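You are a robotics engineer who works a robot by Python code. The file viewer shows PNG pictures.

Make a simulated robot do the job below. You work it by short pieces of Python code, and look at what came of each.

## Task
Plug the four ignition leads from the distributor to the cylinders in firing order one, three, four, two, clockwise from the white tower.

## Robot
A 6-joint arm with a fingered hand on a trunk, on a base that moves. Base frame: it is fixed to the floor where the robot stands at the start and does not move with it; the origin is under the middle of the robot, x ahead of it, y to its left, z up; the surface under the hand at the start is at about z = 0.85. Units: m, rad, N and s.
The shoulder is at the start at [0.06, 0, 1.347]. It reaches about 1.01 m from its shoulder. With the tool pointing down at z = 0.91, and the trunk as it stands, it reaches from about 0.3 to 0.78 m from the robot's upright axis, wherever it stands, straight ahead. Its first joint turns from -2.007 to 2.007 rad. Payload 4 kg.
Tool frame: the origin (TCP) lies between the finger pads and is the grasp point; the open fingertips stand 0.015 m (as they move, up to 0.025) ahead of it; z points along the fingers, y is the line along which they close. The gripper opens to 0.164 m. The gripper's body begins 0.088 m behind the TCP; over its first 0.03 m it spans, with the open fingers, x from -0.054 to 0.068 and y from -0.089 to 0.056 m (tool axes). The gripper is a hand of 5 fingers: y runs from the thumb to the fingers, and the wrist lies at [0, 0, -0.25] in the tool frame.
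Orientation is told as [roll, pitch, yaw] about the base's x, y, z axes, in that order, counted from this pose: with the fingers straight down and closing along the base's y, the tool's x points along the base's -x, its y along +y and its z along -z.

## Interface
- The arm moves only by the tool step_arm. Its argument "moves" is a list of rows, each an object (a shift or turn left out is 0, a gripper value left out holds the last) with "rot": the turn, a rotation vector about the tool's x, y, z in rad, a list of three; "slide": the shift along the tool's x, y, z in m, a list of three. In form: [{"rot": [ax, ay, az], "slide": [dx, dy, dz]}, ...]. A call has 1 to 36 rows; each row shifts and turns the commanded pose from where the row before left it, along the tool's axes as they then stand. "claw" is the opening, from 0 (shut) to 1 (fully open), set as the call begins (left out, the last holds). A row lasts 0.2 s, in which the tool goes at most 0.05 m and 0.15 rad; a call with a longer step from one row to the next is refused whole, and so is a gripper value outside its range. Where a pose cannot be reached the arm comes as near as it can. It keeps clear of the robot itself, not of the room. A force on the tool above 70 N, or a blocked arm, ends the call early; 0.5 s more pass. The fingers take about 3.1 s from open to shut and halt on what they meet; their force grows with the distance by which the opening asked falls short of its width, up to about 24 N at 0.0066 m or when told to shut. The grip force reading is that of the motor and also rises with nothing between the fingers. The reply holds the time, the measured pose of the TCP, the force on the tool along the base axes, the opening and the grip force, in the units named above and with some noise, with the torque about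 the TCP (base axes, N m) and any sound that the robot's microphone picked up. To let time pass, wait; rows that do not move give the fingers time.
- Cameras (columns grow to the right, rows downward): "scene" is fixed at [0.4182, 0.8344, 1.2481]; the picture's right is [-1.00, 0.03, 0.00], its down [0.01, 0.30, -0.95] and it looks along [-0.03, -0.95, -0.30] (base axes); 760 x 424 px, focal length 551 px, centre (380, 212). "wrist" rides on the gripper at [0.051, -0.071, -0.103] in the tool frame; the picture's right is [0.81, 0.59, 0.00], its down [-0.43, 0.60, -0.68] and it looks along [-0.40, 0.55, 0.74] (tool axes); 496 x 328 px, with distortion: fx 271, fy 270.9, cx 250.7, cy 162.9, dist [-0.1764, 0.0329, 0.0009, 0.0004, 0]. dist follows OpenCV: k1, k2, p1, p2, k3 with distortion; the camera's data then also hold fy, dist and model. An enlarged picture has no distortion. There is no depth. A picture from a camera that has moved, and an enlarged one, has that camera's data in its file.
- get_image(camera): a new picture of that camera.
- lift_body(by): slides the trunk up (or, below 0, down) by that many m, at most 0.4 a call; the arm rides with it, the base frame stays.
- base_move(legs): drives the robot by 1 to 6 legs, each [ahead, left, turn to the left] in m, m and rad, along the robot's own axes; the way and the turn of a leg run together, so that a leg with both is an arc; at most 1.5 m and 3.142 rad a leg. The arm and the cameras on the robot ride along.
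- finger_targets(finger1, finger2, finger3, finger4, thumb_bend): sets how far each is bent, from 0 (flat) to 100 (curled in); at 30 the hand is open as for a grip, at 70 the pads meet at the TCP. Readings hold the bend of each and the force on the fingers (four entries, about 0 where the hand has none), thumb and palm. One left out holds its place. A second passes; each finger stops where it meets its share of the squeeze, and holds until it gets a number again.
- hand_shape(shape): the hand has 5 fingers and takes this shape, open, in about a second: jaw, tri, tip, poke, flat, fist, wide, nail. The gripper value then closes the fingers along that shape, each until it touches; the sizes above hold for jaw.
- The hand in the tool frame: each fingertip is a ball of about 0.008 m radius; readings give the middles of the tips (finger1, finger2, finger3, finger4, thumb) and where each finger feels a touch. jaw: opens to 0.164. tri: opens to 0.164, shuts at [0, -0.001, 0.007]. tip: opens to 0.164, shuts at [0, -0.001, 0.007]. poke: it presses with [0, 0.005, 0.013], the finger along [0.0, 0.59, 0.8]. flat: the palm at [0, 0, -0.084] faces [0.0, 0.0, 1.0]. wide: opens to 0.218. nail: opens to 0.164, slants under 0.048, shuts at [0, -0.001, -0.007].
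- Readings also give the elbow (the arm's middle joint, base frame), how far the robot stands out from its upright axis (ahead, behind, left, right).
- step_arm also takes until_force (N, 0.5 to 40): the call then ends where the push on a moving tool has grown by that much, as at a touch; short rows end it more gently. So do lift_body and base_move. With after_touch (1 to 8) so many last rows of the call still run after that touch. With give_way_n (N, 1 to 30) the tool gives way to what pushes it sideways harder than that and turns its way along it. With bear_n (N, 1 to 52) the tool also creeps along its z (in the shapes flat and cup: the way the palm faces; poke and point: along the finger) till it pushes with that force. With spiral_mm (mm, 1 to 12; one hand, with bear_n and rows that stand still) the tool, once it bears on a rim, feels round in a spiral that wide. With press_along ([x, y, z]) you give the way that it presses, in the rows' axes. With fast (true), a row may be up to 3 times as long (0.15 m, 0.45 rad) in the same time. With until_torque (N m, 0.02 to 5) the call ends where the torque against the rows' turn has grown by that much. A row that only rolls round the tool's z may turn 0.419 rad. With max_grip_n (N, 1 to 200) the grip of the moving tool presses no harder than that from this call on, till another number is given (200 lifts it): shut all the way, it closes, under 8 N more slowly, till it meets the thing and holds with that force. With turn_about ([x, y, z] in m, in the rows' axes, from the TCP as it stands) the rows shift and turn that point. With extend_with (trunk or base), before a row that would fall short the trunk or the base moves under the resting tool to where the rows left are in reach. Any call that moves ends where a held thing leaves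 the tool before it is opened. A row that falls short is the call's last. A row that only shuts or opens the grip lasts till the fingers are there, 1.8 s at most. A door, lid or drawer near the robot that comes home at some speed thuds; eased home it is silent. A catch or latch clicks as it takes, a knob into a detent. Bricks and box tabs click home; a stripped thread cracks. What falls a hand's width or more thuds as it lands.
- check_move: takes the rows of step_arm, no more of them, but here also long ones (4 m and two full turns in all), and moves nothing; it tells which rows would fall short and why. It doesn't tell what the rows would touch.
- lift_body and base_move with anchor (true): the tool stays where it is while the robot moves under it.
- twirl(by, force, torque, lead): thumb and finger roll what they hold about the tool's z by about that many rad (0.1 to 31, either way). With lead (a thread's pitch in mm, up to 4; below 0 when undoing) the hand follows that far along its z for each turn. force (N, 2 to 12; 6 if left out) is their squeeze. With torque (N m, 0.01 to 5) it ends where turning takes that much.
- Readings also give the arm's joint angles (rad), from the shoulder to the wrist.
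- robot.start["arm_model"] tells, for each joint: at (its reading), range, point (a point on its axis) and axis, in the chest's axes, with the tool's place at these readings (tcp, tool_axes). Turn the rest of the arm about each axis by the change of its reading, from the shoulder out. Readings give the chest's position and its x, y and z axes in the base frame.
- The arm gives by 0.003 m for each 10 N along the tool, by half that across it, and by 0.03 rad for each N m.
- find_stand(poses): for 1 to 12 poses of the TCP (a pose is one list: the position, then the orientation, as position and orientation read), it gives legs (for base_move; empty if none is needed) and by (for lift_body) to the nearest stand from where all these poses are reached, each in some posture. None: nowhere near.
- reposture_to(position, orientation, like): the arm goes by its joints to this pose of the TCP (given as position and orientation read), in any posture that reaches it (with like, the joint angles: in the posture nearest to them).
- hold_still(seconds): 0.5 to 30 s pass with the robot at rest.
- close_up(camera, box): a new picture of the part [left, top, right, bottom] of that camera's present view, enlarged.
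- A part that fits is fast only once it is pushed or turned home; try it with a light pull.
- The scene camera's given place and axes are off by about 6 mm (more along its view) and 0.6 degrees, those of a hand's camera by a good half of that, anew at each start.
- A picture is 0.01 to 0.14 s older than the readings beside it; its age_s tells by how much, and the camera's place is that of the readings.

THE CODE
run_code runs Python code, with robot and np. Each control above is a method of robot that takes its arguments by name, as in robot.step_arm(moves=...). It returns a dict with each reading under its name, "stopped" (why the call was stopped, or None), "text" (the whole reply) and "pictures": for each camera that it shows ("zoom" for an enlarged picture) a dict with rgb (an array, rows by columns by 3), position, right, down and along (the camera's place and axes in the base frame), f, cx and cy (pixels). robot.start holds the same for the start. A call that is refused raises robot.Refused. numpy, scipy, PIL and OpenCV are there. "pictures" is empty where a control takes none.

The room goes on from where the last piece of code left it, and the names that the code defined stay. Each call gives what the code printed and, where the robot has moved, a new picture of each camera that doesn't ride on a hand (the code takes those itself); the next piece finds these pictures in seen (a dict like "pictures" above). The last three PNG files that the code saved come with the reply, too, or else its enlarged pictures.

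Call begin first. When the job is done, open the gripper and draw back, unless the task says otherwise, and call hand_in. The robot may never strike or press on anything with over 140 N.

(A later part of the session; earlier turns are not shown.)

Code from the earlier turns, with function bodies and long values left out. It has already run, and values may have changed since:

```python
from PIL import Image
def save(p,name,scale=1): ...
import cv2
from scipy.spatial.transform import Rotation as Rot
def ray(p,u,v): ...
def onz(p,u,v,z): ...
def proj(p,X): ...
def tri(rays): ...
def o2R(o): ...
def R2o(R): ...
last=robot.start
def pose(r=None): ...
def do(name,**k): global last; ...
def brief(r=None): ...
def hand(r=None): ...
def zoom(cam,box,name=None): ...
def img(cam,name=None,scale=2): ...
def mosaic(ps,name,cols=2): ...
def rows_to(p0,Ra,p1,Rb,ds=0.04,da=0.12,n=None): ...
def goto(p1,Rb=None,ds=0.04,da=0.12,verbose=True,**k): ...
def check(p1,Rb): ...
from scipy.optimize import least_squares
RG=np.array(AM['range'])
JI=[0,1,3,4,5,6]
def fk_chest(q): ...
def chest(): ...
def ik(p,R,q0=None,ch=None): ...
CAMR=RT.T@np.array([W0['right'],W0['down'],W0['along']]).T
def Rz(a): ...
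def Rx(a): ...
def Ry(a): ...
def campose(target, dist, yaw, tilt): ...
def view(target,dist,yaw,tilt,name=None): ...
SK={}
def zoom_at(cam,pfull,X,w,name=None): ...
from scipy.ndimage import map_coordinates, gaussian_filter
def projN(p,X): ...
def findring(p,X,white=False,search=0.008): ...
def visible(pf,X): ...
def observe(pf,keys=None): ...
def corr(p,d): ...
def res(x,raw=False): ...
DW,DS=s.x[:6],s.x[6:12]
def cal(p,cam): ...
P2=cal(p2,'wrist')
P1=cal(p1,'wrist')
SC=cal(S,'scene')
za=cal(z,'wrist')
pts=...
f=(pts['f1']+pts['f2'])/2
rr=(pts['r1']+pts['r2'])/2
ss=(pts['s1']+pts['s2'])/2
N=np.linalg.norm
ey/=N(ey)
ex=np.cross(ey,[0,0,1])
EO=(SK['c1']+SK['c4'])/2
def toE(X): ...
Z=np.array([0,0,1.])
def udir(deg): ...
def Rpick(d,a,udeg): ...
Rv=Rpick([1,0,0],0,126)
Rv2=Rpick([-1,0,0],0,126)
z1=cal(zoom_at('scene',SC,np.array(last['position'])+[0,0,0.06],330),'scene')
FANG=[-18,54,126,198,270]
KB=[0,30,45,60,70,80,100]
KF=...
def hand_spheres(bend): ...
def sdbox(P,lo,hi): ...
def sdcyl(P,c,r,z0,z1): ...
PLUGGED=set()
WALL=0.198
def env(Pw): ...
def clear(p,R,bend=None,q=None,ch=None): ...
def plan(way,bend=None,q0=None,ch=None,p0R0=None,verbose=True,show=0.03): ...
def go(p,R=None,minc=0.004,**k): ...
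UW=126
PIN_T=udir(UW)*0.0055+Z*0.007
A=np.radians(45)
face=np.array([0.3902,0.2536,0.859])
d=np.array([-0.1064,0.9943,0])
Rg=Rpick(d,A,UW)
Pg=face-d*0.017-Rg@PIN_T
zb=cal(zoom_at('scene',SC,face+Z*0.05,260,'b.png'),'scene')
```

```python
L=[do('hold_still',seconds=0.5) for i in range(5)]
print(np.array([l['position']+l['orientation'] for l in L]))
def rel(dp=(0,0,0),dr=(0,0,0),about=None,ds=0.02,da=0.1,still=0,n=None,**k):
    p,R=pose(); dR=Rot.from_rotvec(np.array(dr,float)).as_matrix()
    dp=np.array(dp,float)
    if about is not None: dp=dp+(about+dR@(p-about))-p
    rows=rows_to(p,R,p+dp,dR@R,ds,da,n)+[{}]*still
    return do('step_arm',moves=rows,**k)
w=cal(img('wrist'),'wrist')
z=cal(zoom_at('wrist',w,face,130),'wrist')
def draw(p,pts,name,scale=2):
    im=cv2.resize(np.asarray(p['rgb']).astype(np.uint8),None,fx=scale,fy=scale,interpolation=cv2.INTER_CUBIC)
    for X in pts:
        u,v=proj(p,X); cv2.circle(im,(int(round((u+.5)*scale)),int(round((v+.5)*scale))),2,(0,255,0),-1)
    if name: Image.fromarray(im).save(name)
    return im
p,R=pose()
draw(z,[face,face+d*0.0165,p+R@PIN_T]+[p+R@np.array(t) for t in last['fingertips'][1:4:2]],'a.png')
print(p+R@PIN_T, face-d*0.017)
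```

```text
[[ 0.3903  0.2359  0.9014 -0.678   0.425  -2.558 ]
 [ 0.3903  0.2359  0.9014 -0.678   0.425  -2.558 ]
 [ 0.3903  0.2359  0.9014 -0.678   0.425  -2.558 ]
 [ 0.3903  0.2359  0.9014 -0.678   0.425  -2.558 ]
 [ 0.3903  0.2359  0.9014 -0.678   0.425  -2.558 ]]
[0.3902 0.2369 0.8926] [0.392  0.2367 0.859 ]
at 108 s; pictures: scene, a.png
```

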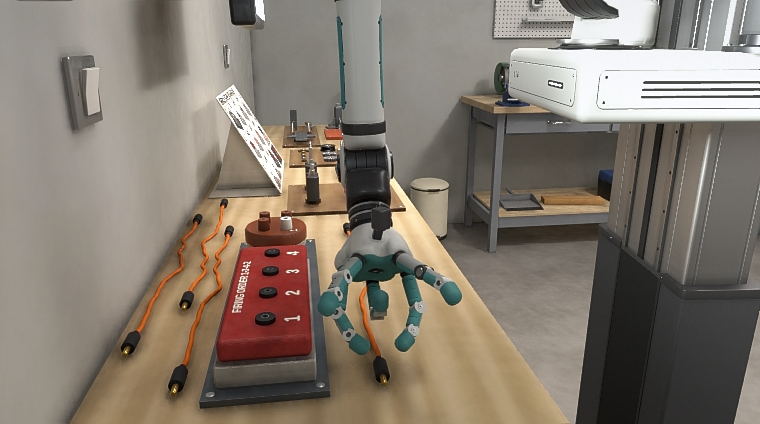

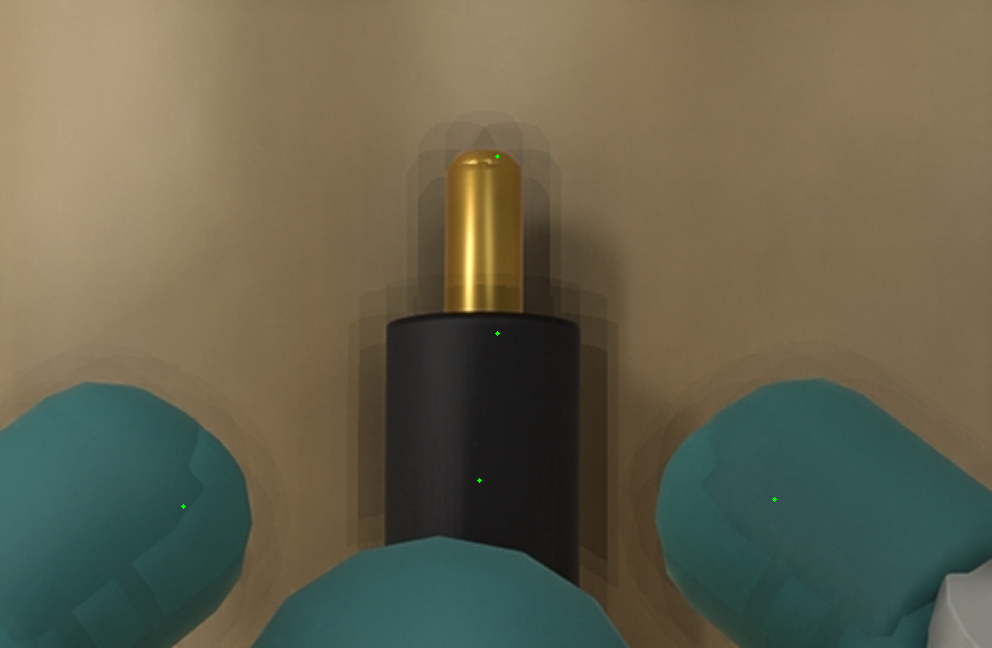

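```python
def camrel():
    r=robot.get_image(camera='wrist'); w=r['pictures']['wrist']; p,R=pose()
    print(p,R.T@(w['position']-p),Rot.from_matrix(CAMR.T@R.T@np.array([w['right'],w['down'],w['along']]).T).as_rotvec(), [k for k in r if k not in('pictures',)])
    return w
camrel()
for dp in [(0,0,0.004),(0.002,0,0),(0,0.002,0),(0,0,0.01),(-0.002,-0.002,-0.014)]:
    rel(dp,still=2); camrel(); do('hold_still',seconds=0.5); camrel()
```

```text
[0.3903 0.2359 0.9014] [ 0.0502 -0.0721 -0.1059] [0.0027 0.0023 0.0011] ['stopped', 'text', 'taken']
[0.391 0.235 0.906] [ 0.0515 -0.0723 -0.1021] [0.001  0.0014 0.0021] ['stopped', 'text', 'taken']
[0.3911 0.235  0.9059] [ 0.0513 -0.0723 -0.1022] [0.001  0.0013 0.0019] ['stopped', 'text', 'taken']
[0.3941 0.2342 0.9053] [ 0.051  -0.0736 -0.1035] [ 0.0007  0.0016 -0.    ] ['stopped', 'text', 'taken']
[0.394  0.2343 0.9053] [ 0.0509 -0.0735 -0.1036] [ 0.0007  0.0016 -0.0002] ['stopped', 'text', 'taken']
[0.3932 0.2372 0.9067] [ 0.0497 -0.0723 -0.103 ] [0.0017 0.0017 0.0001] ['stopped', 'text', 'taken']
[0.3932 0.2371 0.9067] [ 0.0497 -0.0723 -0.103 ] [0.0018 0.0017 0.0003] ['stopped', 'text', 'taken']
[0.3918 0.2368 0.9154] [ 0.0514 -0.0705 -0.1026] [ 0.0033 -0.0022  0.0007] ['stopped', 'text', 'taken']
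[0.3919 0.2368 0.9154] [ 0.0513 -0.0706 -0.1025] [ 0.0022 -0.0015 -0.0004] ['stopped', 'text', 'taken']
[0.3899 0.2361 0.9032] [ 0.0512 -0.0691 -0.104 ] [0.0036 0.0012 0.001 ] ['stopped', 'text', 'taken']
[0.39   0.2361 0.9034] [ 0.0511 -0.0692 -0.1039] [0.003  0.0011 0.0015] ['stopped', 'text', 'taken']
at 114 s; pictures: scene
```

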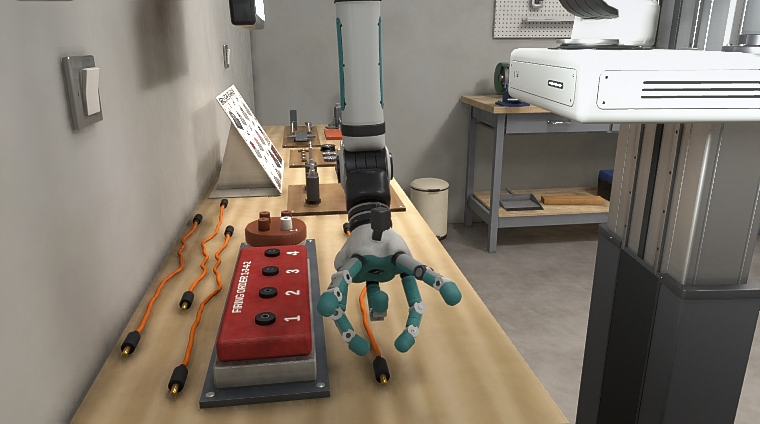

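```python
CAMp0=np.array([0.0510,-0.0710,-0.1030])
U_,_,V_=np.linalg.svd(np.array([[0.809,0.5878,0],[-0.4316,0.594,-0.679],[-0.399,0.549,0.7343]]).T); CAMR0=U_@V_
print(Rot.from_matrix(CAMR.T@CAMR0).as_rotvec())
CT=corr(dict(position=CAMp0,right=CAMR0[:,0],down=CAMR0[:,1],along=CAMR0[:,2]),DW)
def toolpic(p):
    q=dict(p); q.update({k:CT[k] for k in('position','right','down','along')}); return q
def worldpic(p,P,R):
    q=dict(p); q['position']=P+R@CT['position']
    for k in('right','down','along'): q[k]=R@CT[k]
    return q
def fused(w):
    p,R=pose(); Rc=np.array([w['right'],w['down'],w['along']]).T@CAMR0.T
    R2=Rot.from_matrix([R,Rc]).mean(weights=[1,3]).as_matrix()
    return 0.3*p+0.7*(np.array(w['position'])-R2@CAMp0),R2
BOXT=[185,85,315,171]
z=zoom('wrist',BOXT); P,R=fused(z); zw=worldpic(z,P,R)
draw(zw,[face,face+d*0.0165,P+R@PIN_T]+[P+R@np.array(t) for t in last['fingertips'][1:4:2]],'a.png')
g=np.asarray(z['rgb']).astype(float)
print(P+R@PIN_T, face-d*0.017)
```

```text
[-0.0001  0.0006  0.0007]
[0.3908 0.2364 0.8943] [0.392  0.2367 0.859 ]
at 114 s; pictures: a.png
```

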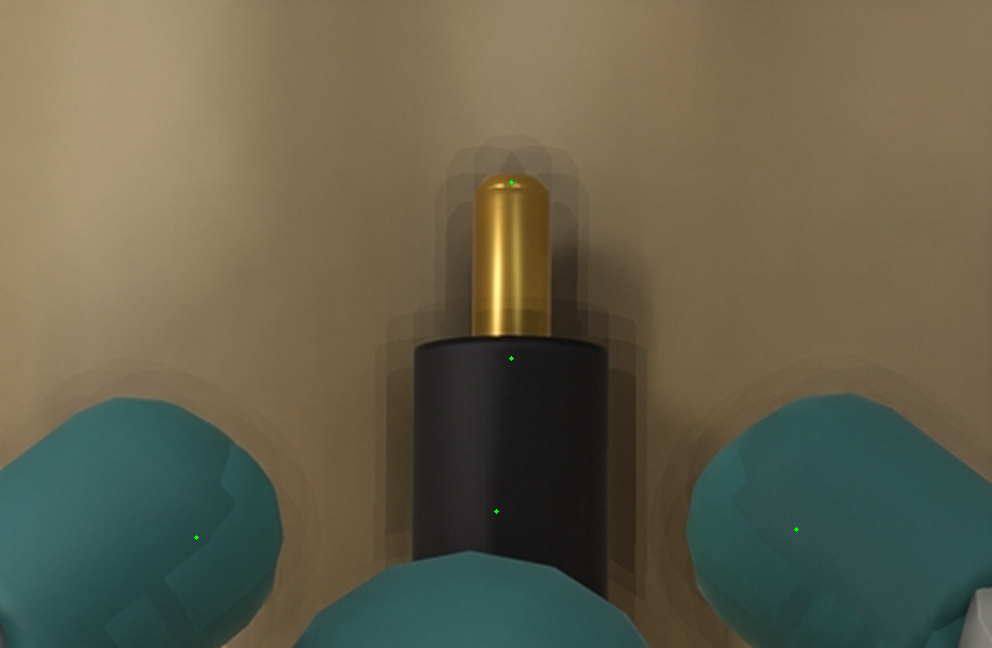

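```python
rel((0.0017,0,-0.025)); brief()
r=rel((0,0,-0.016),ds=0.002,until_force=2.5); print(r['text'])
r=do('hold_still',seconds=0.5); print(r['mean force']); hand()
P,R=fused(img('wrist')); print('pinch',P+R@PIN_T,[P+R@np.array(t) for t in last['fingertips'][1:4:2]])
a=zoom_at('scene',SC,face+Z*0.01,126); b=zoom('wrist',BOXT)
mosaic([a,b],'a.png')
```

```text
t 114.9 stop None pos [0.3937, 0.2354, 0.8766] ori [-0.685, 0.429, -2.564] F [-0.3, -0.2, 0.3] w 0.1238 gf 0.1 q [-0.162, 1.138, 0.0, 2.054, 1.676, 0.796, -0.696]
clock: 116.6
position: [0.3927, 0.2341, 0.8706]
orientation: [-0.686, 0.429, -2.564]
ft_force: [-0.6, 0.9, 5.5]
torque: [0.05, -0.02, 0.0]
gripper_width: 0.1238
grasp_force: 3.0
shape: fingers
bend: [0.0, 62.0, 100.0, 62.0, 0.0]
finger forces: [0.1, 2.8, 0.1, 2.6, 0.0, 0.1]
fingertips: [[0.1124, -0.0355, -0.0111], [0.0135, 0.0191, 0.0071], [0.0132, -0.0171, -0.0476], [-0.0231, -0.0068, 0.0071], [0.0003, -0.1189, -0.0126]]
touch: [-, [0.009, 0.0208, 0.016], -, [-0.0224, -0.0021, 0.0159], -]
joint angles: [-0.161, 1.161, 0.0, 2.039, 1.682, 0.798, -0.709]
elbow: [0.3959, 0.0566, 1.4534]
joints allow a turn about the tool's z of: [3.665, -2.269]
trunk travel left (down, up): [-0.875, 0.115]
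robot x, y, heading: [0.0005, 0.0015, 0.0]
stands out: [0.486, 0.308, 0.312, 0.308]
chest position: [0.0019, 0.0018, 1.3463]
chest axes: [[1.0, 0.0001, -0.0013], [-0.0001, 1.0, -0.0012], [0.0013, 0.0012, 1.0]]
stopped in row 6: the force on the tool changed by as much as was asked; the commanded pose now lies on the row's line, as far along as the tool got
[-0.22, 1.09, 4.72]
bend [0.0, 62.0, 100.0, 62.0, 0.0] ff [0.1, 2.7, 0.0, 2.3, 0.0, 0.0] tips [[0.1124, -0.0355, -0.0111], [0.0137, 0.02, 0.0075], [0.0132, -0.0171, -0.0476], [-0.0231, -0.0068, 0.0071], [0.0003, -0.1189, -0.0126]]
pinch [0.3922 0.2349 0.8614] [array([0.4151, 0.2358, 0.8591]), array([0.3698, 0.2308, 0.8595])]
at 117 s; pictures: scene, a.png
```

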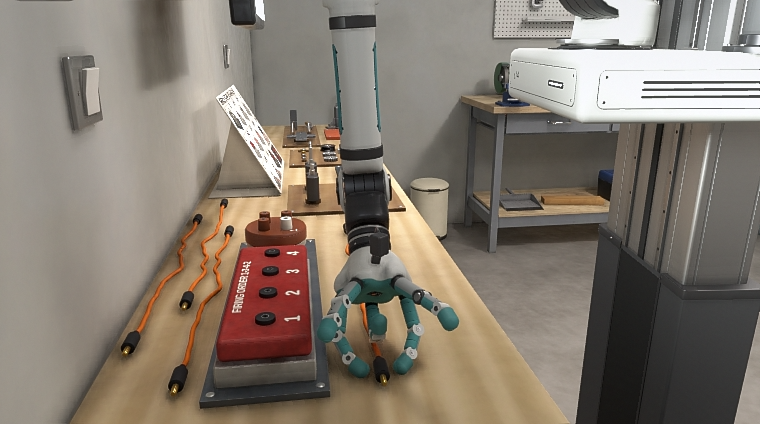

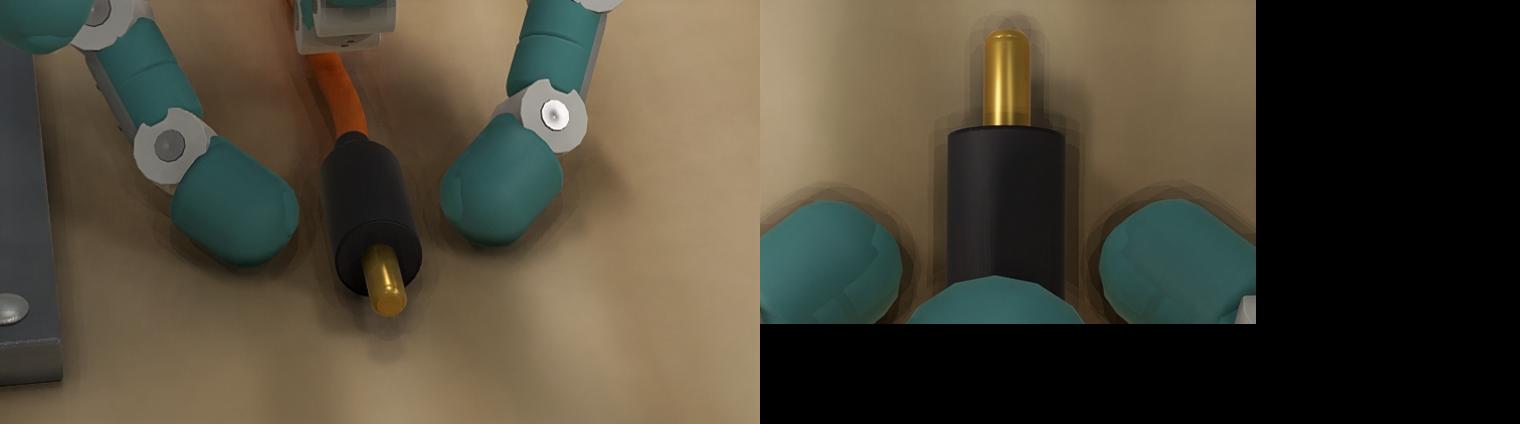

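```python
r=do('finger_targets',finger2=72,finger4=72); r=do('hold_still',seconds=1); print(r['text'])
a=zoom_at('scene',SC,face+Z*0.01,126); b=zoom('wrist',BOXT)
mosaic([a,b],'a.png')
```

```text
clock: 119.1
position: [0.3912, 0.2336, 0.8688]
orientation: [-0.684, 0.427, -2.563]
ft_force: [0.0, 0.2, 0.2]
mean force: [0.26, 0.01, 0.05]
torque: [0.02, 0.0, 0.01]
gripper_width: 0.1238
grasp_force: 0.1
shape: fingers
bend: [0.0, 66.0, 100.0, 65.0, 0.0]
finger forces: [0.0, 0.1, 0.1, 0.0, 0.0, 0.1]
fingertips: [[0.1124, -0.0355, -0.0111], [0.01, 0.0127, 0.0067], [0.0132, -0.0171, -0.0476], [-0.0176, -0.0055, 0.0071], [0.0003, -0.1189, -0.0126]]
joint angles: [-0.162, 1.162, 0.0, 2.039, 1.682, 0.796, -0.709]
elbow: [0.3915, 0.0534, 1.4514]
trunk travel left (down, up): [-0.875, 0.115]
robot x, y, heading: [0.0005, 0.0015, 0.0]
stands out: [0.486, 0.308, 0.312, 0.308]
chest position: [0.0023, 0.0018, 1.3462]
chest axes: [[1.0, 0.0, -0.0016], [0.0, 1.0, -0.0013], [0.0016, 0.0013, 1.0]]
at 119 s; pictures: scene, a.png
```

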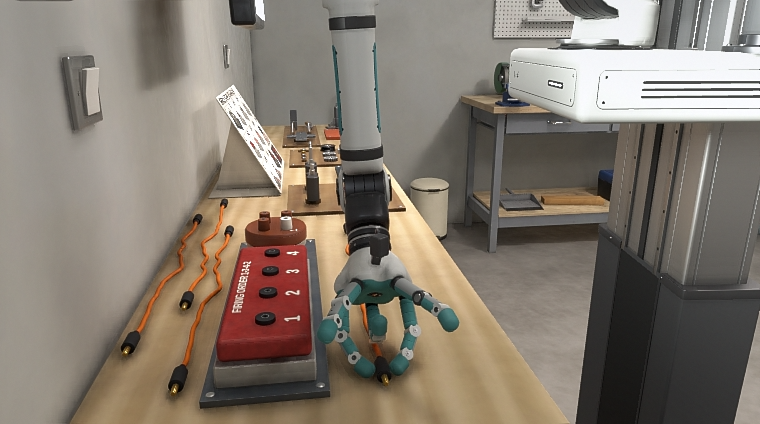

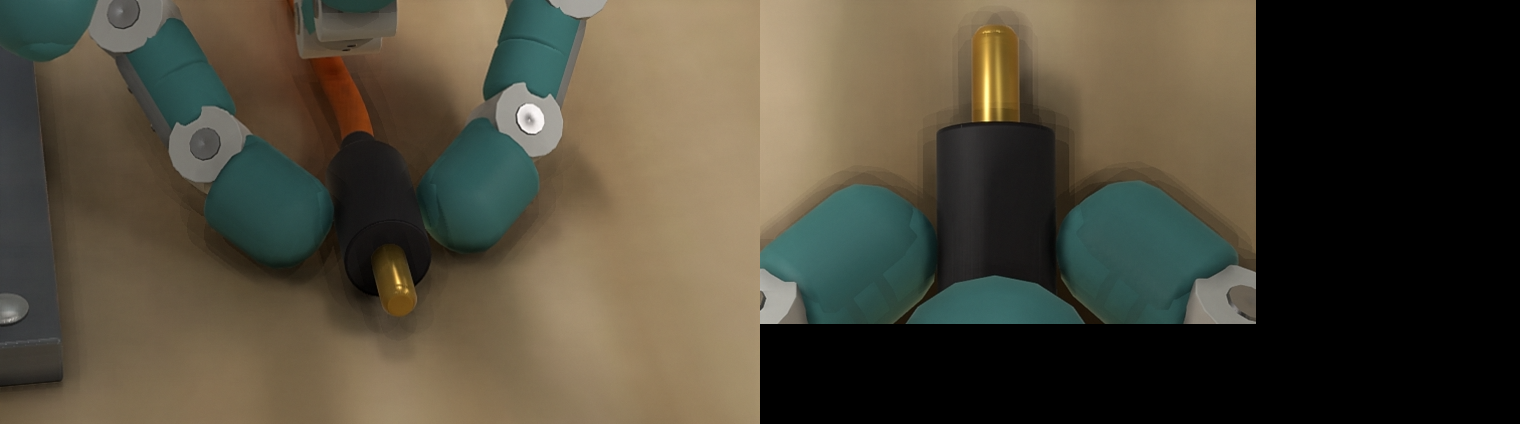

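```python
r=do('hold_still',seconds=2); hand()
r=do('finger_targets',finger2=72,finger4=72); hand(); r=do('hold_still',seconds=1); hand(); r=do('hold_still',seconds=2); print(r['text'])
a=zoom_at('scene',SC,face+Z*0.01,126); b=zoom('wrist',BOXT)
mosaic([a,b],'a.png')
```

```text
bend [0.0, 66.0, 100.0, 65.0, 0.0] ff [0.1, 0.1, 0.0, 0.1, 0.0, 0.0] tips [[0.1124, -0.0355, -0.0111], [0.01, 0.0127, 0.0067], [0.0132, -0.0171, -0.0476], [-0.0176, -0.0055, 0.0071], [0.0003, -0.1189, -0.0126]]
bend [0.0, 66.0, 100.0, 65.0, 0.0] ff [0.1, 5.4, 0.1, 8.1, 0.0, 0.0] tips [[0.1124, -0.0355, -0.0111], [0.0092, 0.0102, 0.0094], [0.0132, -0.0171, -0.0476], [-0.0157, -0.0065, 0.0093], [0.0003, -0.1189, -0.0126]]
bend [0.0, 66.0, 100.0, 64.0, 0.0] ff [0.0, 5.7, 0.0, 9.0, 0.1, 0.1] tips [[0.1124, -0.0355, -0.0111], [0.0092, 0.0102, 0.0094], [0.0132, -0.0171, -0.0476], [-0.0137, -0.0057, 0.0104], [0.0003, -0.1189, -0.0126]]
clock: 125.1
position: [0.392, 0.2346, 0.8696]
orientation: [-0.684, 0.427, -2.562]
ft_force: [0.3, -1.8, 3.5]
mean force: [-0.01, -1.92, 3.11]
torque: [0.0, 0.07, 0.02]
gripper_width: 0.1238
grasp_force: 6.8
shape: fingers
bend: [0.0, 66.0, 100.0, 64.0, 0.0]
finger forces: [0.0, 5.7, 0.0, 8.8, 0.1, 0.0]
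fingertips: [[0.1124, -0.0355, -0.0111], [0.0092, 0.0102, 0.0094], [0.0132, -0.0171, -0.0476], [-0.0137, -0.0057, 0.0104], [0.0003, -0.1189, -0.0126]]
touch: [-, [0.0038, 0.0069, 0.0094], -, [-0.0118, -0.001, 0.0139], -]
joint angles: [-0.161, 1.159, 0.0, 2.039, 1.679, 0.794, -0.705]
elbow: [0.3967, 0.0533, 1.4521]
trunk travel left (down, up): [-0.875, 0.115]
robot x, y, heading: [0.0005, 0.0015, 0.0]
stands out: [0.486, 0.308, 0.312, 0.308]
chest position: [0.0021, 0.0014, 1.3462]
chest axes: [[1.0, 0.0, -0.0015], [0.0, 1.0, -0.001], [0.0015, 0.001, 1.0]]
at 125 s; pictures: scene, a.png
```

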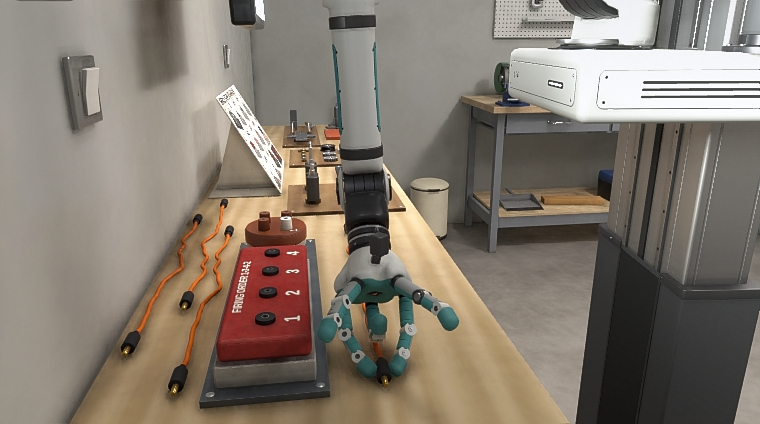

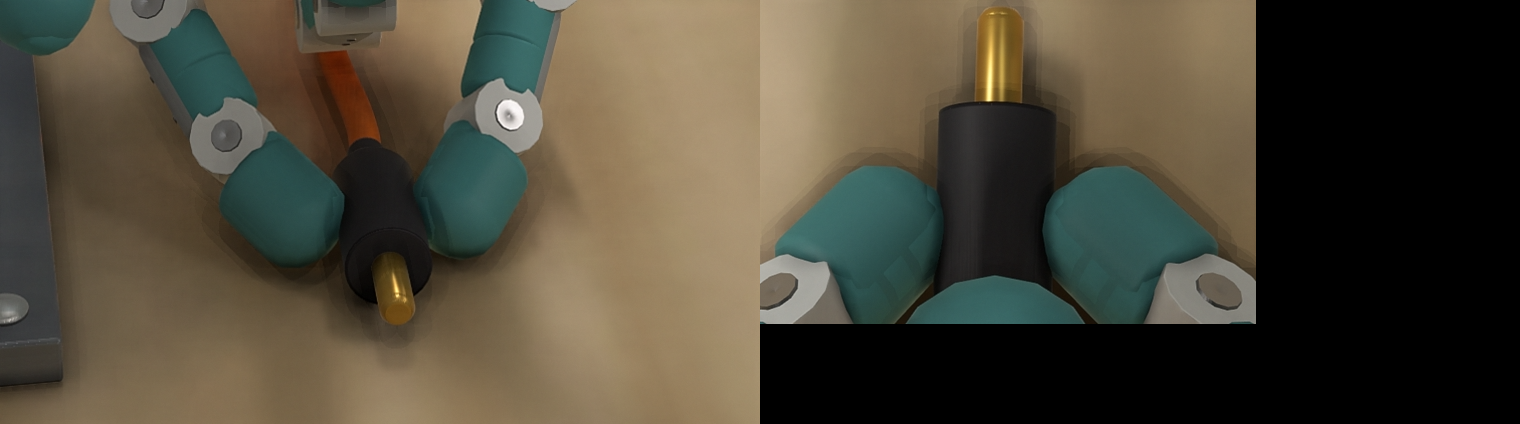

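```python
r=rel((0,0,0.02),ds=0.004,still=2); brief(); hand()
a=zoom_at('scene',SC,face+Z*0.03,126); b=zoom('wrist',BOXT)
r=rel((0,-0.02,0.07),ds=0.01,still=2); brief(); hand()
a2=zoom_at('scene',SC,face+Z*0.09,126); b2=zoom('wrist',BOXT)
mosaic([a,b,a2,b2],'a.png')
```

```text
t 126.6 stop None pos [0.3931, 0.2358, 0.8871] ori [-0.684, 0.427, -2.562] F [0.5, -0.2, -0.3] w 0.1238 gf 4.8 q [-0.164, 1.105, 0.0, 2.075, 1.665, 0.792, -0.682]
bend [0.0, 66.0, 100.0, 64.0, 0.0] ff [0.0, 4.8, 0.0, 4.7, 0.1, 0.0] tips [[0.1124, -0.0355, -0.0111], [0.0092, 0.0102, 0.0094], [0.0132, -0.0171, -0.0476], [-0.0161, -0.0035, 0.0111], [0.0003, -0.1189, -0.0126]]
t 128.7 stop None pos [0.3918, 0.2149, 0.9573] ori [-0.684, 0.427, -2.562] F [0.0, 1.1, -0.1] w 0.1238 gf 4.9 q [-0.106, 0.897, 0.0, 2.211, 1.538, 0.791, -0.581]
bend [0.0, 66.0, 100.0, 64.0, 0.0] ff [0.0, 4.9, 0.1, 4.8, 0.1, 0.1] tips [[0.1124, -0.0355, -0.0111], [0.0078, 0.0096, 0.0093], [0.0132, -0.0171, -0.0476], [-0.0161, -0.0035, 0.0111], [0.0003, -0.1189, -0.0126]]
at 129 s; pictures: scene, a.png
```

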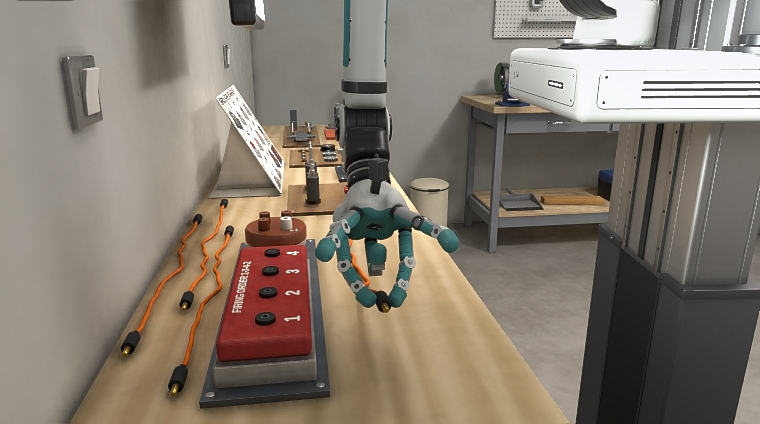

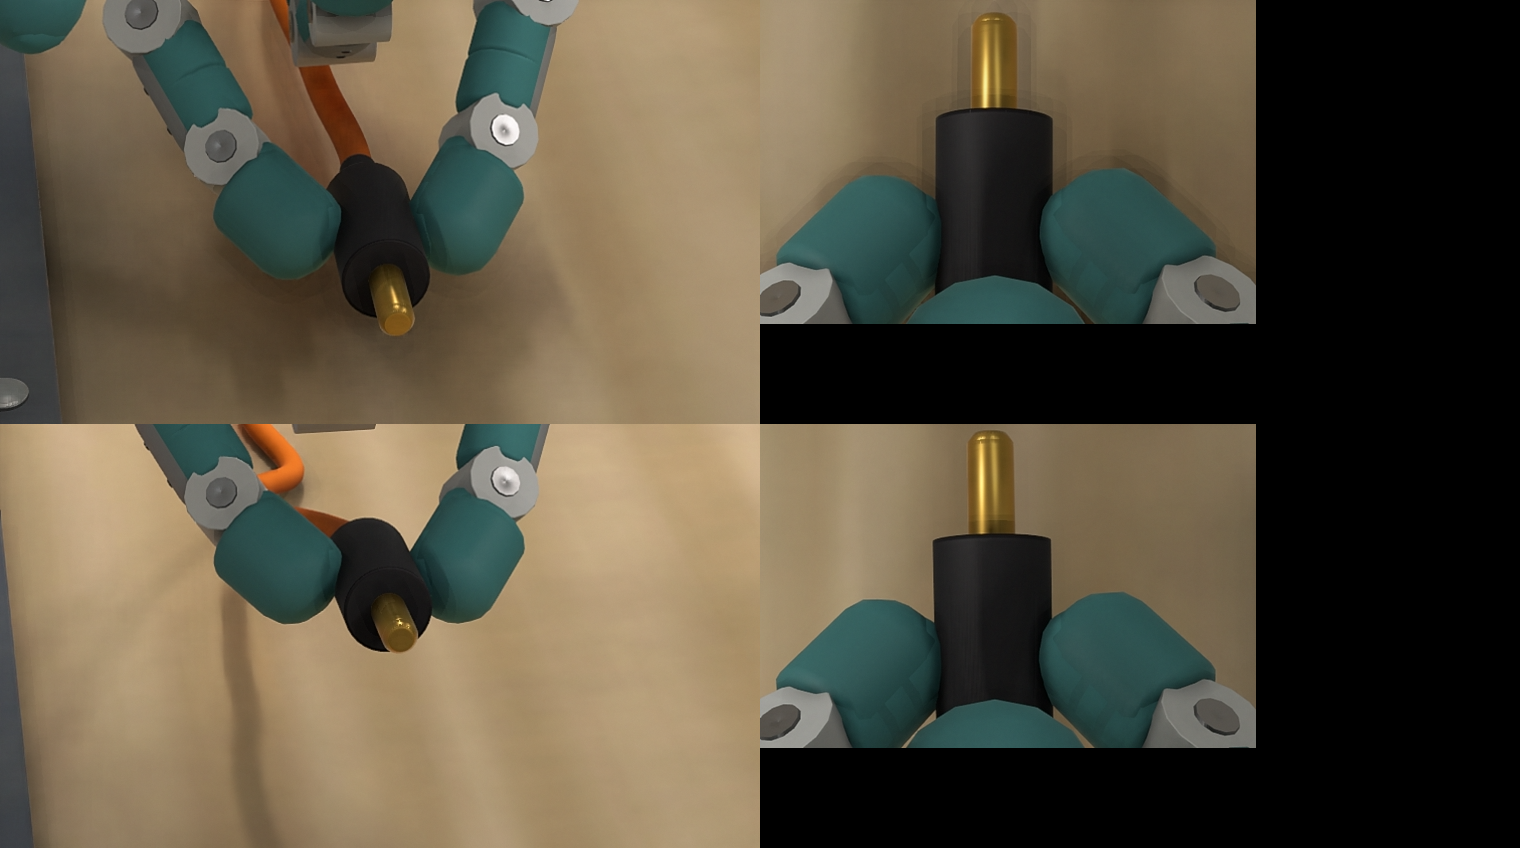

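```python
from scipy.ndimage import distance_transform_edt as edt
RB=0.0088;LP=0.0166
def masks(p):
    im=np.asarray(p['rgb']).astype(np.uint8); hsv=cv2.cvtColor(cv2.GaussianBlur(im,(3,3),0.6),cv2.COLOR_RGB2HSV_FULL).astype(float)
    H=hsv[...,0]*360/256;Sa=hsv[...,1]/255;V=hsv[...,2]
    gold=((H>32)&(H<60)&(Sa>0.62)&(V>35)).astype(np.uint8)
    gold=cv2.morphologyEx(gold,cv2.MORPH_OPEN,np.ones((2,2),np.uint8))
    gold=cv2.morphologyEx(gold,cv2.MORPH_CLOSE,cv2.getStructuringElement(cv2.MORPH_ELLIPSE,(15,15)))
    teal=((H>150)&(H<200)&(Sa>0.28)).astype(np.uint8); teal=cv2.morphologyEx(teal,cv2.MORPH_OPEN,np.ones((3,3),np.uint8))
    f=im.astype(float)
    dark=((V<85)&(np.abs(f[...,0]-f[...,2])<14)&(teal==0)).astype(np.uint8); dark=cv2.morphologyEx(dark,cv2.MORPH_CLOSE,np.ones((3,3),np.uint8)); dark=cv2.morphologyEx(dark,cv2.MORPH_OPEN,np.ones((3,3),np.uint8))
    return gold,dark,teal
def sdf(m):
    m=m>0
    if not m.any(): return np.full(m.shape,99.)
    return gaussian_filter(np.where(m,0.5-edt(m),edt(~m)-0.5),0.8)
def basis(n):
    a=np.cross(n,[0.3,0.5,0.8]);a/=N(a);return a,np.cross(n,a)
def sil(p,F,n):
    # silhouette points (3D) of pin and boot as seen from p
    v=np.array(p['position'])-F; h=v@n; vp=v-h*n; D=N(vp); e1=vp/D; e2=np.cross(n,e1)
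    def side(r,ss):
        c=r/D;s_=np.sqrt(1-c*c); return [F+n*s+r*(c*e1+sg*s_*e2) for s in ss for sg in(1,-1)]
    pin=side(0.0035,np.linspace(0.002,0.0135,8))
    # rounded tip: torus rim of radius 0.0017, tube 0.0018
    tc=F+n*(LP-0.0018); vd=np.array(p['position'])-tc; vd/=N(vd); up=n-vd*(n@vd); up/=N(up)
    for an in np.linspace(-1.0,1.0,7):
        m=np.cos(an)*up+np.sin(an)*e2; mr=m-n*(m@n); 
        pin.append(tc+0.0018*m+(0.0017*mr/N(mr) if N(mr)>0.02 else 0))
    boot=side(RB,np.linspace(-0.027,-0.001,14))
    sg=-1 if h>0 else 1
    for an in np.linspace(-1.3,1.3,12): boot.append(F+RB*(sg*np.cos(an)*e1+np.sin(an)*e2))
    return np.array(pin),np.array(boot)
def fitplug(pics,F0,n0,name=None,wF=0.003,wn=0.15,useboot=None,extra=None):
    data=[]
    for p in pics:
        g,dk,t=masks(p); data.append((p,sdf(g),sdf(dk),sdf(t)))
    a,b=basis(n0)
    def unpack(x):
        n=n0+a*x[3]+b*x[4]; return F0+x[:3]*0.01,n/N(n)
    def samp(I,uv): return map_coordinates(I,[uv[:,1],uv[:,0]],order=1,mode='nearest')
    x=np.zeros(5)
    for it,th in enumerate([0.006,0.003,0.0012,0.0006,0.0004]):
        F,n=unpack(x); sel=[]
        for j,(p,g,dk,t) in enumerate(data):
            pin,boot=sil(p,F,n); k=p['f']/((F-p['position'])@p['along']); Hh,Ww=g.shape; ss=[]
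            for pts,I in((pin,g),(boot,dk)):
                uv=projN(p,pts); ok=(uv[:,0]>2)&(uv[:,0]<Ww-3)&(uv[:,1]>2)&(uv[:,1]<Hh-3)&(samp(t,uv)>k*0.0008)&(np.abs(samp(I,uv))<k*th)
                if I is dk: ok&=samp(g,uv)>k*0.0005
                if I is dk and useboot is not None and not useboot[j]: ok&=False
                ss.append(ok)
            sel.append((ss,k))
        def f(x):
            F,n=unpack(x);o=[]
            for (p,g,dk,t),(ss,k) in zip(data,sel):
                pin,boot=sil(p,F,n)
                o+=[samp(g,projN(p,pin))[ss[0]]/k/0.0002,samp(dk,projN(p,boot))[ss[1]]/k/0.0002]
            if extra: o.append(extra(F,n))
            return np.concatenate(o+[x[:3]*0.01/wF,x[3:]/wn])
        s=least_squares(f,x,loss='soft_l1',f_scale=1.0 if it>1 else 5.0,diff_step=None,x_scale=1.0); x=s.x
    F,n=unpack(x); ims=[]
    for (p,g,dk,t),(ss,k) in zip(data,sel):
        im=np.asarray(p['rgb']).astype(np.uint8).copy()
        for pts,ok in zip(sil(p,F,n),ss):
            for uv,o in zip(projN(p,pts),ok): cv2.circle(im,(int(round(uv[0])),int(round(uv[1]))),1,(0,255,0) if o else (255,0,255),-1)
        ims.append(im)
    if name: mosaic(ims,name)
    return F,n,dict(used=[(int(ss[0].sum()),int(ss[1].sum())) for ss,k in sel],rms=round(float(np.sqrt(np.mean(s.fun**2)))*0.2,3),ims=ims)
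BOXP=[180,62,320,154]
uW=udir(UW)
NT0=-np.cos(A)*uW+np.sin(A)*Z
FT,NT=uW*0.004+Z*0.010+NT0*0.019,NT0.copy()
def inhand(name='a.png',scene=True,upd=True,**k):
    global FT,NT
    zw=zoom('wrist',BOXP); P,R=fused(zw); pics=[worldpic(zw,P,R)]
    if scene: pics.append(cal(zoom_at('scene',SC,P+R@FT,126),'scene'))
    F,n,info=fitplug(pics,P+R@FT,R@NT,name,**k)
    Ft,nt=R.T@(F-P),R.T@n
    lat=np.cross(Z,uW)
    print('face',F,'n',n,'| tool: u',round(Ft@uW,4),'lat',round(Ft@lat,4),'z',round(Ft[2],4),'a',round(np.degrees(np.arctan2(nt[2],-nt@uW)),1),'yaw',round(np.degrees(nt@lat),1),info['used'],info['rms'])
    if upd: FT,NT=Ft,nt
    return F,n,P,R,info
_=inhand('a.png',upd=False)
_=inhand('b.png',scene=False)
```

```text
face [0.3877 0.2369 0.9456] n [-0.1397  0.9886  0.0567] | tool: u -0.0067 lat 0.0021 z 0.0247 a 42.0 yaw 1.9 [(23, 11), (8, 11)] 0.178
face [0.3875 0.2366 0.9465] n [-0.1155  0.9932  0.0148] | tool: u -0.0071 lat 0.0023 z 0.0239 a 44.4 yaw 0.5 [(23, 19)] 0.124
at 129 s; pictures: a.png, b.png
```

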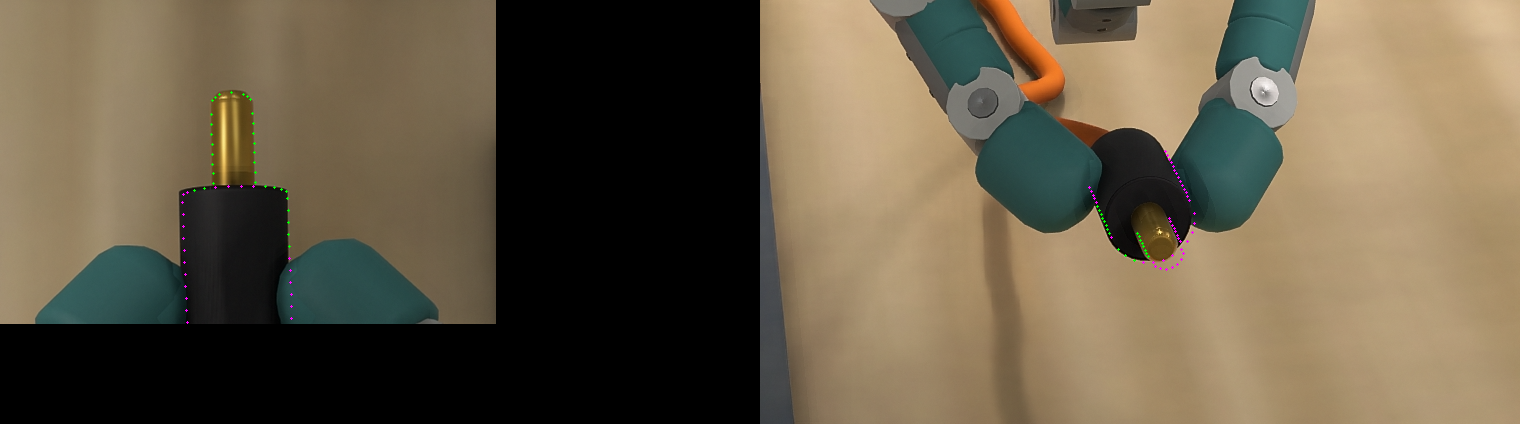

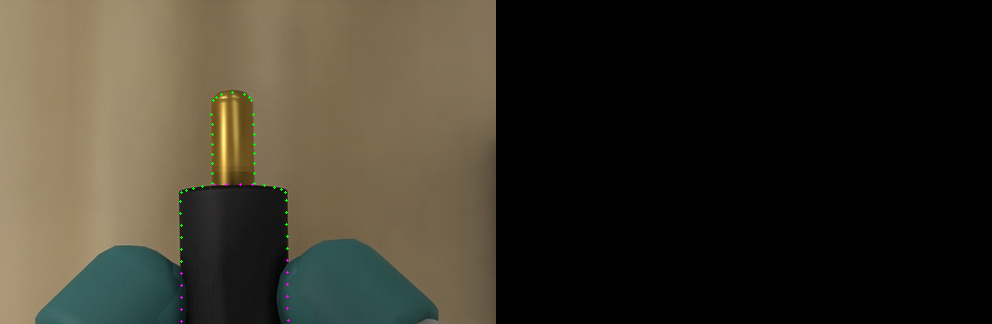

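```python
def fitplug(pics,F0,n0,name=None,wF=0.003,wn=0.15,useboot=None,shift=None):
    data=[]; m=len(pics); shift=shift or [1e-5]+[0.001]*(m-1)
    for p in pics:
        g,dk,t=masks(p); data.append((p,sdf(g),sdf(dk),sdf(t)))
    a,b=basis(n0)
    def unpack(x):
        n=n0+a*x[3]+b*x[4]; return F0+x[:3]*0.01,n/N(n)
    def samp(I,uv): return map_coordinates(I,[uv[:,1],uv[:,0]],order=1,mode='nearest')
    def Fj(x,F,j): return F+0.01*(x[5+2*j]*pics[j]['right']+x[6+2*j]*pics[j]['down'])
    x=np.zeros(5+2*m)
    for it,th in enumerate([0.006,0.004,0.002,0.001,0.0006,0.0004]):
        F,n=unpack(x); sel=[]
        for j,(p,g,dk,t) in enumerate(data):
            pin,boot=sil(p,Fj(x,F,j),n); k=p['f']/((F-p['position'])@p['along']); Hh,Ww=g.shape; ss=[]
            for pts,I in((pin,g),(boot,dk)):
                uv=projN(p,pts); ok=(uv[:,0]>2)&(uv[:,0]<Ww-3)&(uv[:,1]>2)&(uv[:,1]<Hh-3)&(samp(t,uv)>k*0.0008)&(np.abs(samp(I,uv))<k*th)
                if I is dk: ok&=samp(g,uv)>k*0.0005
                if I is dk and (it==0 or (useboot is not None and not useboot[j])): ok&=False
                ss.append(ok)
            sel.append((ss,k))
        def f(x):
            F,n=unpack(x);o=[]
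            for j,((p,g,dk,t),(ss,k)) in enumerate(zip(data,sel)):
                pin,boot=sil(p,Fj(x,F,j),n)
                o+=[samp(g,projN(p,pin))[ss[0]]/k/0.0002,samp(dk,projN(p,boot))[ss[1]]/k/0.0002]
            return np.concatenate(o+[x[:3]*0.01/wF,x[3:5]/(wn if it else 0.02),x[5:]*0.01/np.repeat(shift,2)])
        s=least_squares(f,x,loss='soft_l1',f_scale=1.0 if it>1 else 5.0); x=s.x
    F,n=unpack(x); ims=[]
    for j,((p,g,dk,t),(ss,k)) in enumerate(zip(data,sel)):
        im=np.asarray(p['rgb']).astype(np.uint8).copy()
        for pts,ok in zip(sil(p,Fj(x,F,j),n),ss):
            for uv,o in zip(projN(p,pts),ok): cv2.circle(im,(int(round(uv[0])),int(round(uv[1]))),1,(0,255,0) if o else (255,0,255),-1)
        ims.append(im)
    if name: mosaic(ims,name)
    return F,n,dict(used=[(int(ss[0].sum()),int(ss[1].sum())) for ss,k in sel],rms=round(float(np.sqrt(np.mean(s.fun**2)))*0.2,3),ims=ims,shift=x[5:]*0.01,Fj=[Fj(x,F,j) for j in range(m)])
_=inhand('a.png'); print(_[4]['shift'])
def Rins(dh,a=None):
    # hand body lies towards dh; plug direction NT (tool) points straight down
    dh=np.array(dh,float);dh/=N(dh)
    R=Rpick(dh,A-np.pi/2,UW); n=R@NT
    ax=np.cross(n,-Z); 
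    return Rot.from_rotvec(ax/max(N(ax),1e-9)*np.arctan2(N(ax),-n[2])).as_matrix()@R
def at(Fw,R): return np.array(Fw)-R@FT,R
R1=Rpick(d,0,UW); R2=Rpick((ey-ex)/np.sqrt(2),-0.4,UW); R3=Rins(-ex)
way=[at([0.43,0.2,1.0],R1),at([0.48,0.21,1.02],R2),at(SK['c1']+Z*0.08,R3),at(SK['c1']+Z*0.03,R3),at(SK['c1'],R3)]
plan(way)
```

```text
face [0.3875 0.2373 0.9449] n [-0.1143  0.9893  0.0907] | tool: u -0.0065 lat 0.0024 z 0.0254 a 40.1 yaw 0.5 [(23, 19), (11, 16)] 0.186
[-0.     -0.     -0.0011 -0.0017]
[0.433 0.194 1.025] q [-0.48  0.54  2.17  0.    0.42  1.31] margin 0.31 err 0.0 min|q6| 0.34 {}
[0.478 0.214 1.046] q [-0.68  0.57  2.11 -0.86  0.53  1.49] margin 0.41 err 0.0 min|q6| 0.44 {}
[0.52  0.22  1.027] q [-0.63  0.71  2.35 -2.59  0.8   2.47] margin 0.22 err 0.0 min|q6| 0.47 {}
[0.52  0.22  0.977] q [-0.63  0.87  2.27 -2.63  0.88  2.53] margin 0.23 err 0.0 min|q6| 0.83 {'cover': (0.0207, 'f5.tip')}
[0.52  0.22  0.947] q [-0.63  0.97  2.22 -2.65  0.91  2.55] margin 0.21 err 0.0 min|q6| 0.9 {'table': (0.0223, 'f5.tip'), 'plate': (0.0164, 'f5.tip'), 'cover': (0.0186, 'f2.tip'), 'c1': (0.0136, 'f2.tip')}
at 129 s; pictures: a.png
```

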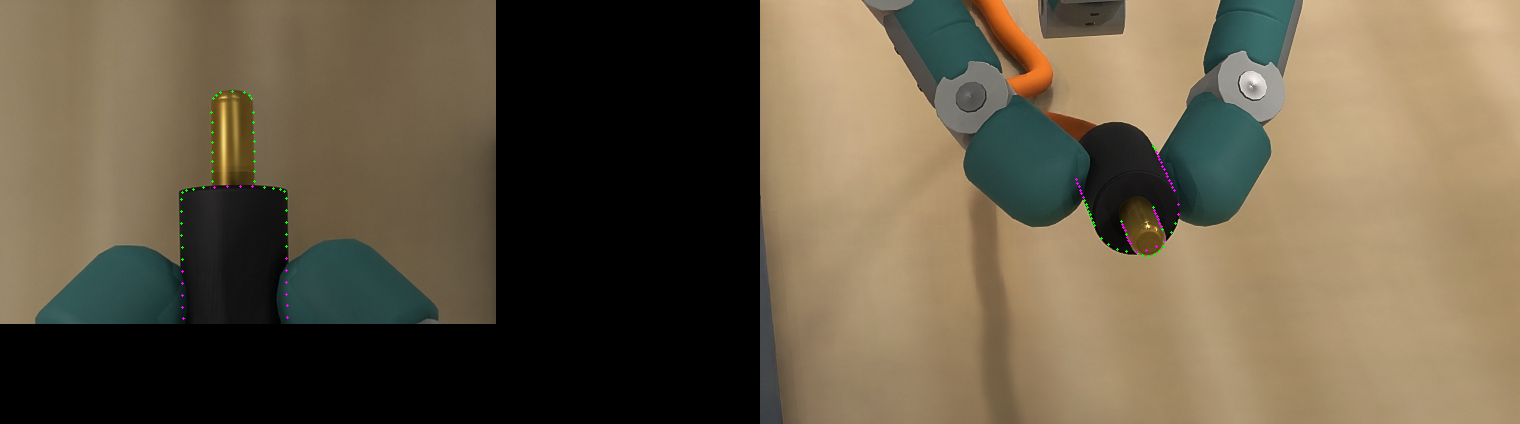

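```python
def fkw(q,ch=None):
    c,C=ch or chest(); a,B,_=fk_chest(q); return C@a+c,C@B
def iks(p,R,ch=None):
    out=[]
    for s5,s6 in[(0,-0.8),(1.5,-0.8),(-1.5,-0.8),(0,0.8),(1.5,0.8),(-1.5,0.8)]:
        q0=np.array(last['joint angles'],float);q0[4]=s5;q0[5]=s6;q0[6]=0
        q,e,m=ik(p,R,q0,ch)
        if e>1e-3: continue
        q[4:]=(q[4:]+np.pi)%(2*np.pi)-np.pi
        m=min(min(q[i]-RG[i,0],RG[i,1]-q[i]) for i in JI)
        if m>0 and not any(N(q-o)<0.05 for o in out): out.append(q)
    return out
def jpath(p1,R1,q1,pt=None,arc=0.0,bend=None,ds=0.025,dq=0.09,verbose=True):
    pt=np.zeros(3) if pt is None else pt
    p0,Ra=pose(); q0=ik(p0,Ra)[0]
    a0=p0+Ra@pt;a1=p1+R1@pt
    n=int(np.ceil(max(N(a1-a0)/ds,N((q1-q0)[4:])/dq,2)))
    q=q0.copy();poses=[];cl={};mm=9
    for i in range(1,n+1):
        t=i/n;q[4:]=q0[4:]*(1-t)+q1[4:]*t; tgt=a0*(1-t)+a1*t+Z*arc*np.sin(np.pi*t)
        def f(x):
            qq=q.copy();qq[[0,1,3]]=x;p,R=fkw(qq);return p+R@pt-tgt
        q[[0,1,3]]=least_squares(f,q[[0,1,3]],method='lm').x
        p,R=fkw(q);poses.append((p,R));mm=min(mm,min(min(q[j]-RG[j,0],RG[j,1]-q[j]) for j in JI))
        for k,v in clear(p,R,bend,q).items():
            if k not in cl or v[0]<cl[k][0]: cl[k]=v
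    poses[-1]=(p1,R1)
    rows=[];pp,RR=p0,Ra
    for p,R in poses:
        rows+=rows_to(pp,RR,p,R,0.045,0.14);pp,RR=p,R
    if verbose: print('rows',len(rows),'margin',round(mm,2),{k:v for k,v in cl.items() if v[0]<0.04})
    return rows,mm,min(v[0] for v in cl.values())
def runrows(rows):
    for i in range(0,len(rows),36):
        r=do('step_arm',moves=rows[i:i+36])
        if r['stopped']: break
    brief(); return r
Pt,Rt=at(SK['c1']+Z*0.08-ex*0.04,R3)
sol=iks(Pt,Rt); print(sol)
qf=[q for q in sol if q[5]<0][0]
rows,mm,cl=jpath(Pt,Rt,qf,FT,arc=0.02)
print(robot.check_move(moves=rows[:36])['text'])
```

```text
[array([-0.6968,  0.6957,  0.    ,  2.4365,  0.5821, -0.8647, -0.6229])]
rows 22 margin 0.13 {}
every row is in reach
fingertips at the last pose, as now bent (base frame): [[0.405, 0.279, 0.963], [0.489, 0.23, 1.025], [0.432, 0.212, 1.042], [0.496, 0.203, 1.025], [0.418, 0.14, 0.962]]
at 129 s; pictures: scene
```

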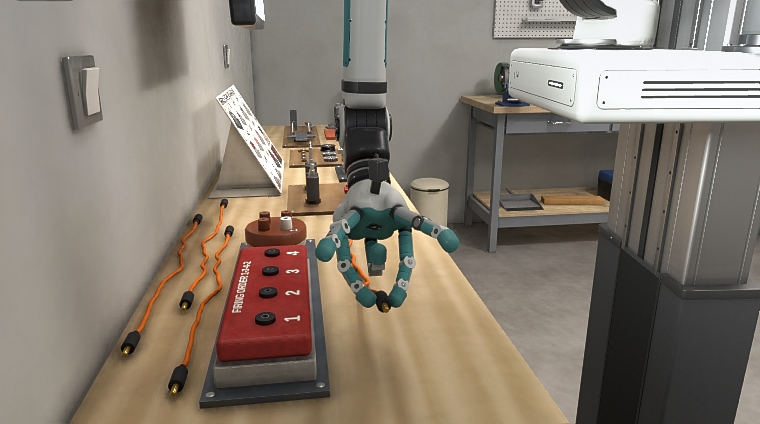

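```python
runrows(rows); do('hold_still',seconds=0.5); hand()
_=inhand('a.png'); print(_[4]['shift'])
w=img('wrist','b.png')
```

```text
t 133.9 stop stopped in row 22: the held thing left the tool; the commanded pose is now the measured one pos [0.4823, 0.2166, 1.0276] ori [0.767, -0.459, -1.025] F [0.9, 0.3, -0.3] w 0.1238 gf 0.0 q [-0.695, 0.693, 0.0, 2.435, 0.583, -0.86, -0.625]
bend [0.0, 71.0, 100.0, 68.0, 0.0] ff [0.0, 0.1, 0.0, 0.0, 0.0, 0.0] tips [[0.1124, -0.0355, -0.0111], [0.0031, 0.0037, 0.0059], [0.0132, -0.0171, -0.0476], [-0.0114, -0.0001, 0.0079], [0.0003, -0.1189, -0.0126]]
face [0.493  0.2121 1.011 ] n [ 0.087   0.1603 -0.9832] | tool: u -0.0053 lat 0.0065 z 0.0199 a 46.3 yaw -8.1 [(0, 2), (0, 3)] 0.149
[-0.     -0.      0.0004 -0.0004]
at 134 s; pictures: scene, a.png, b.png
```

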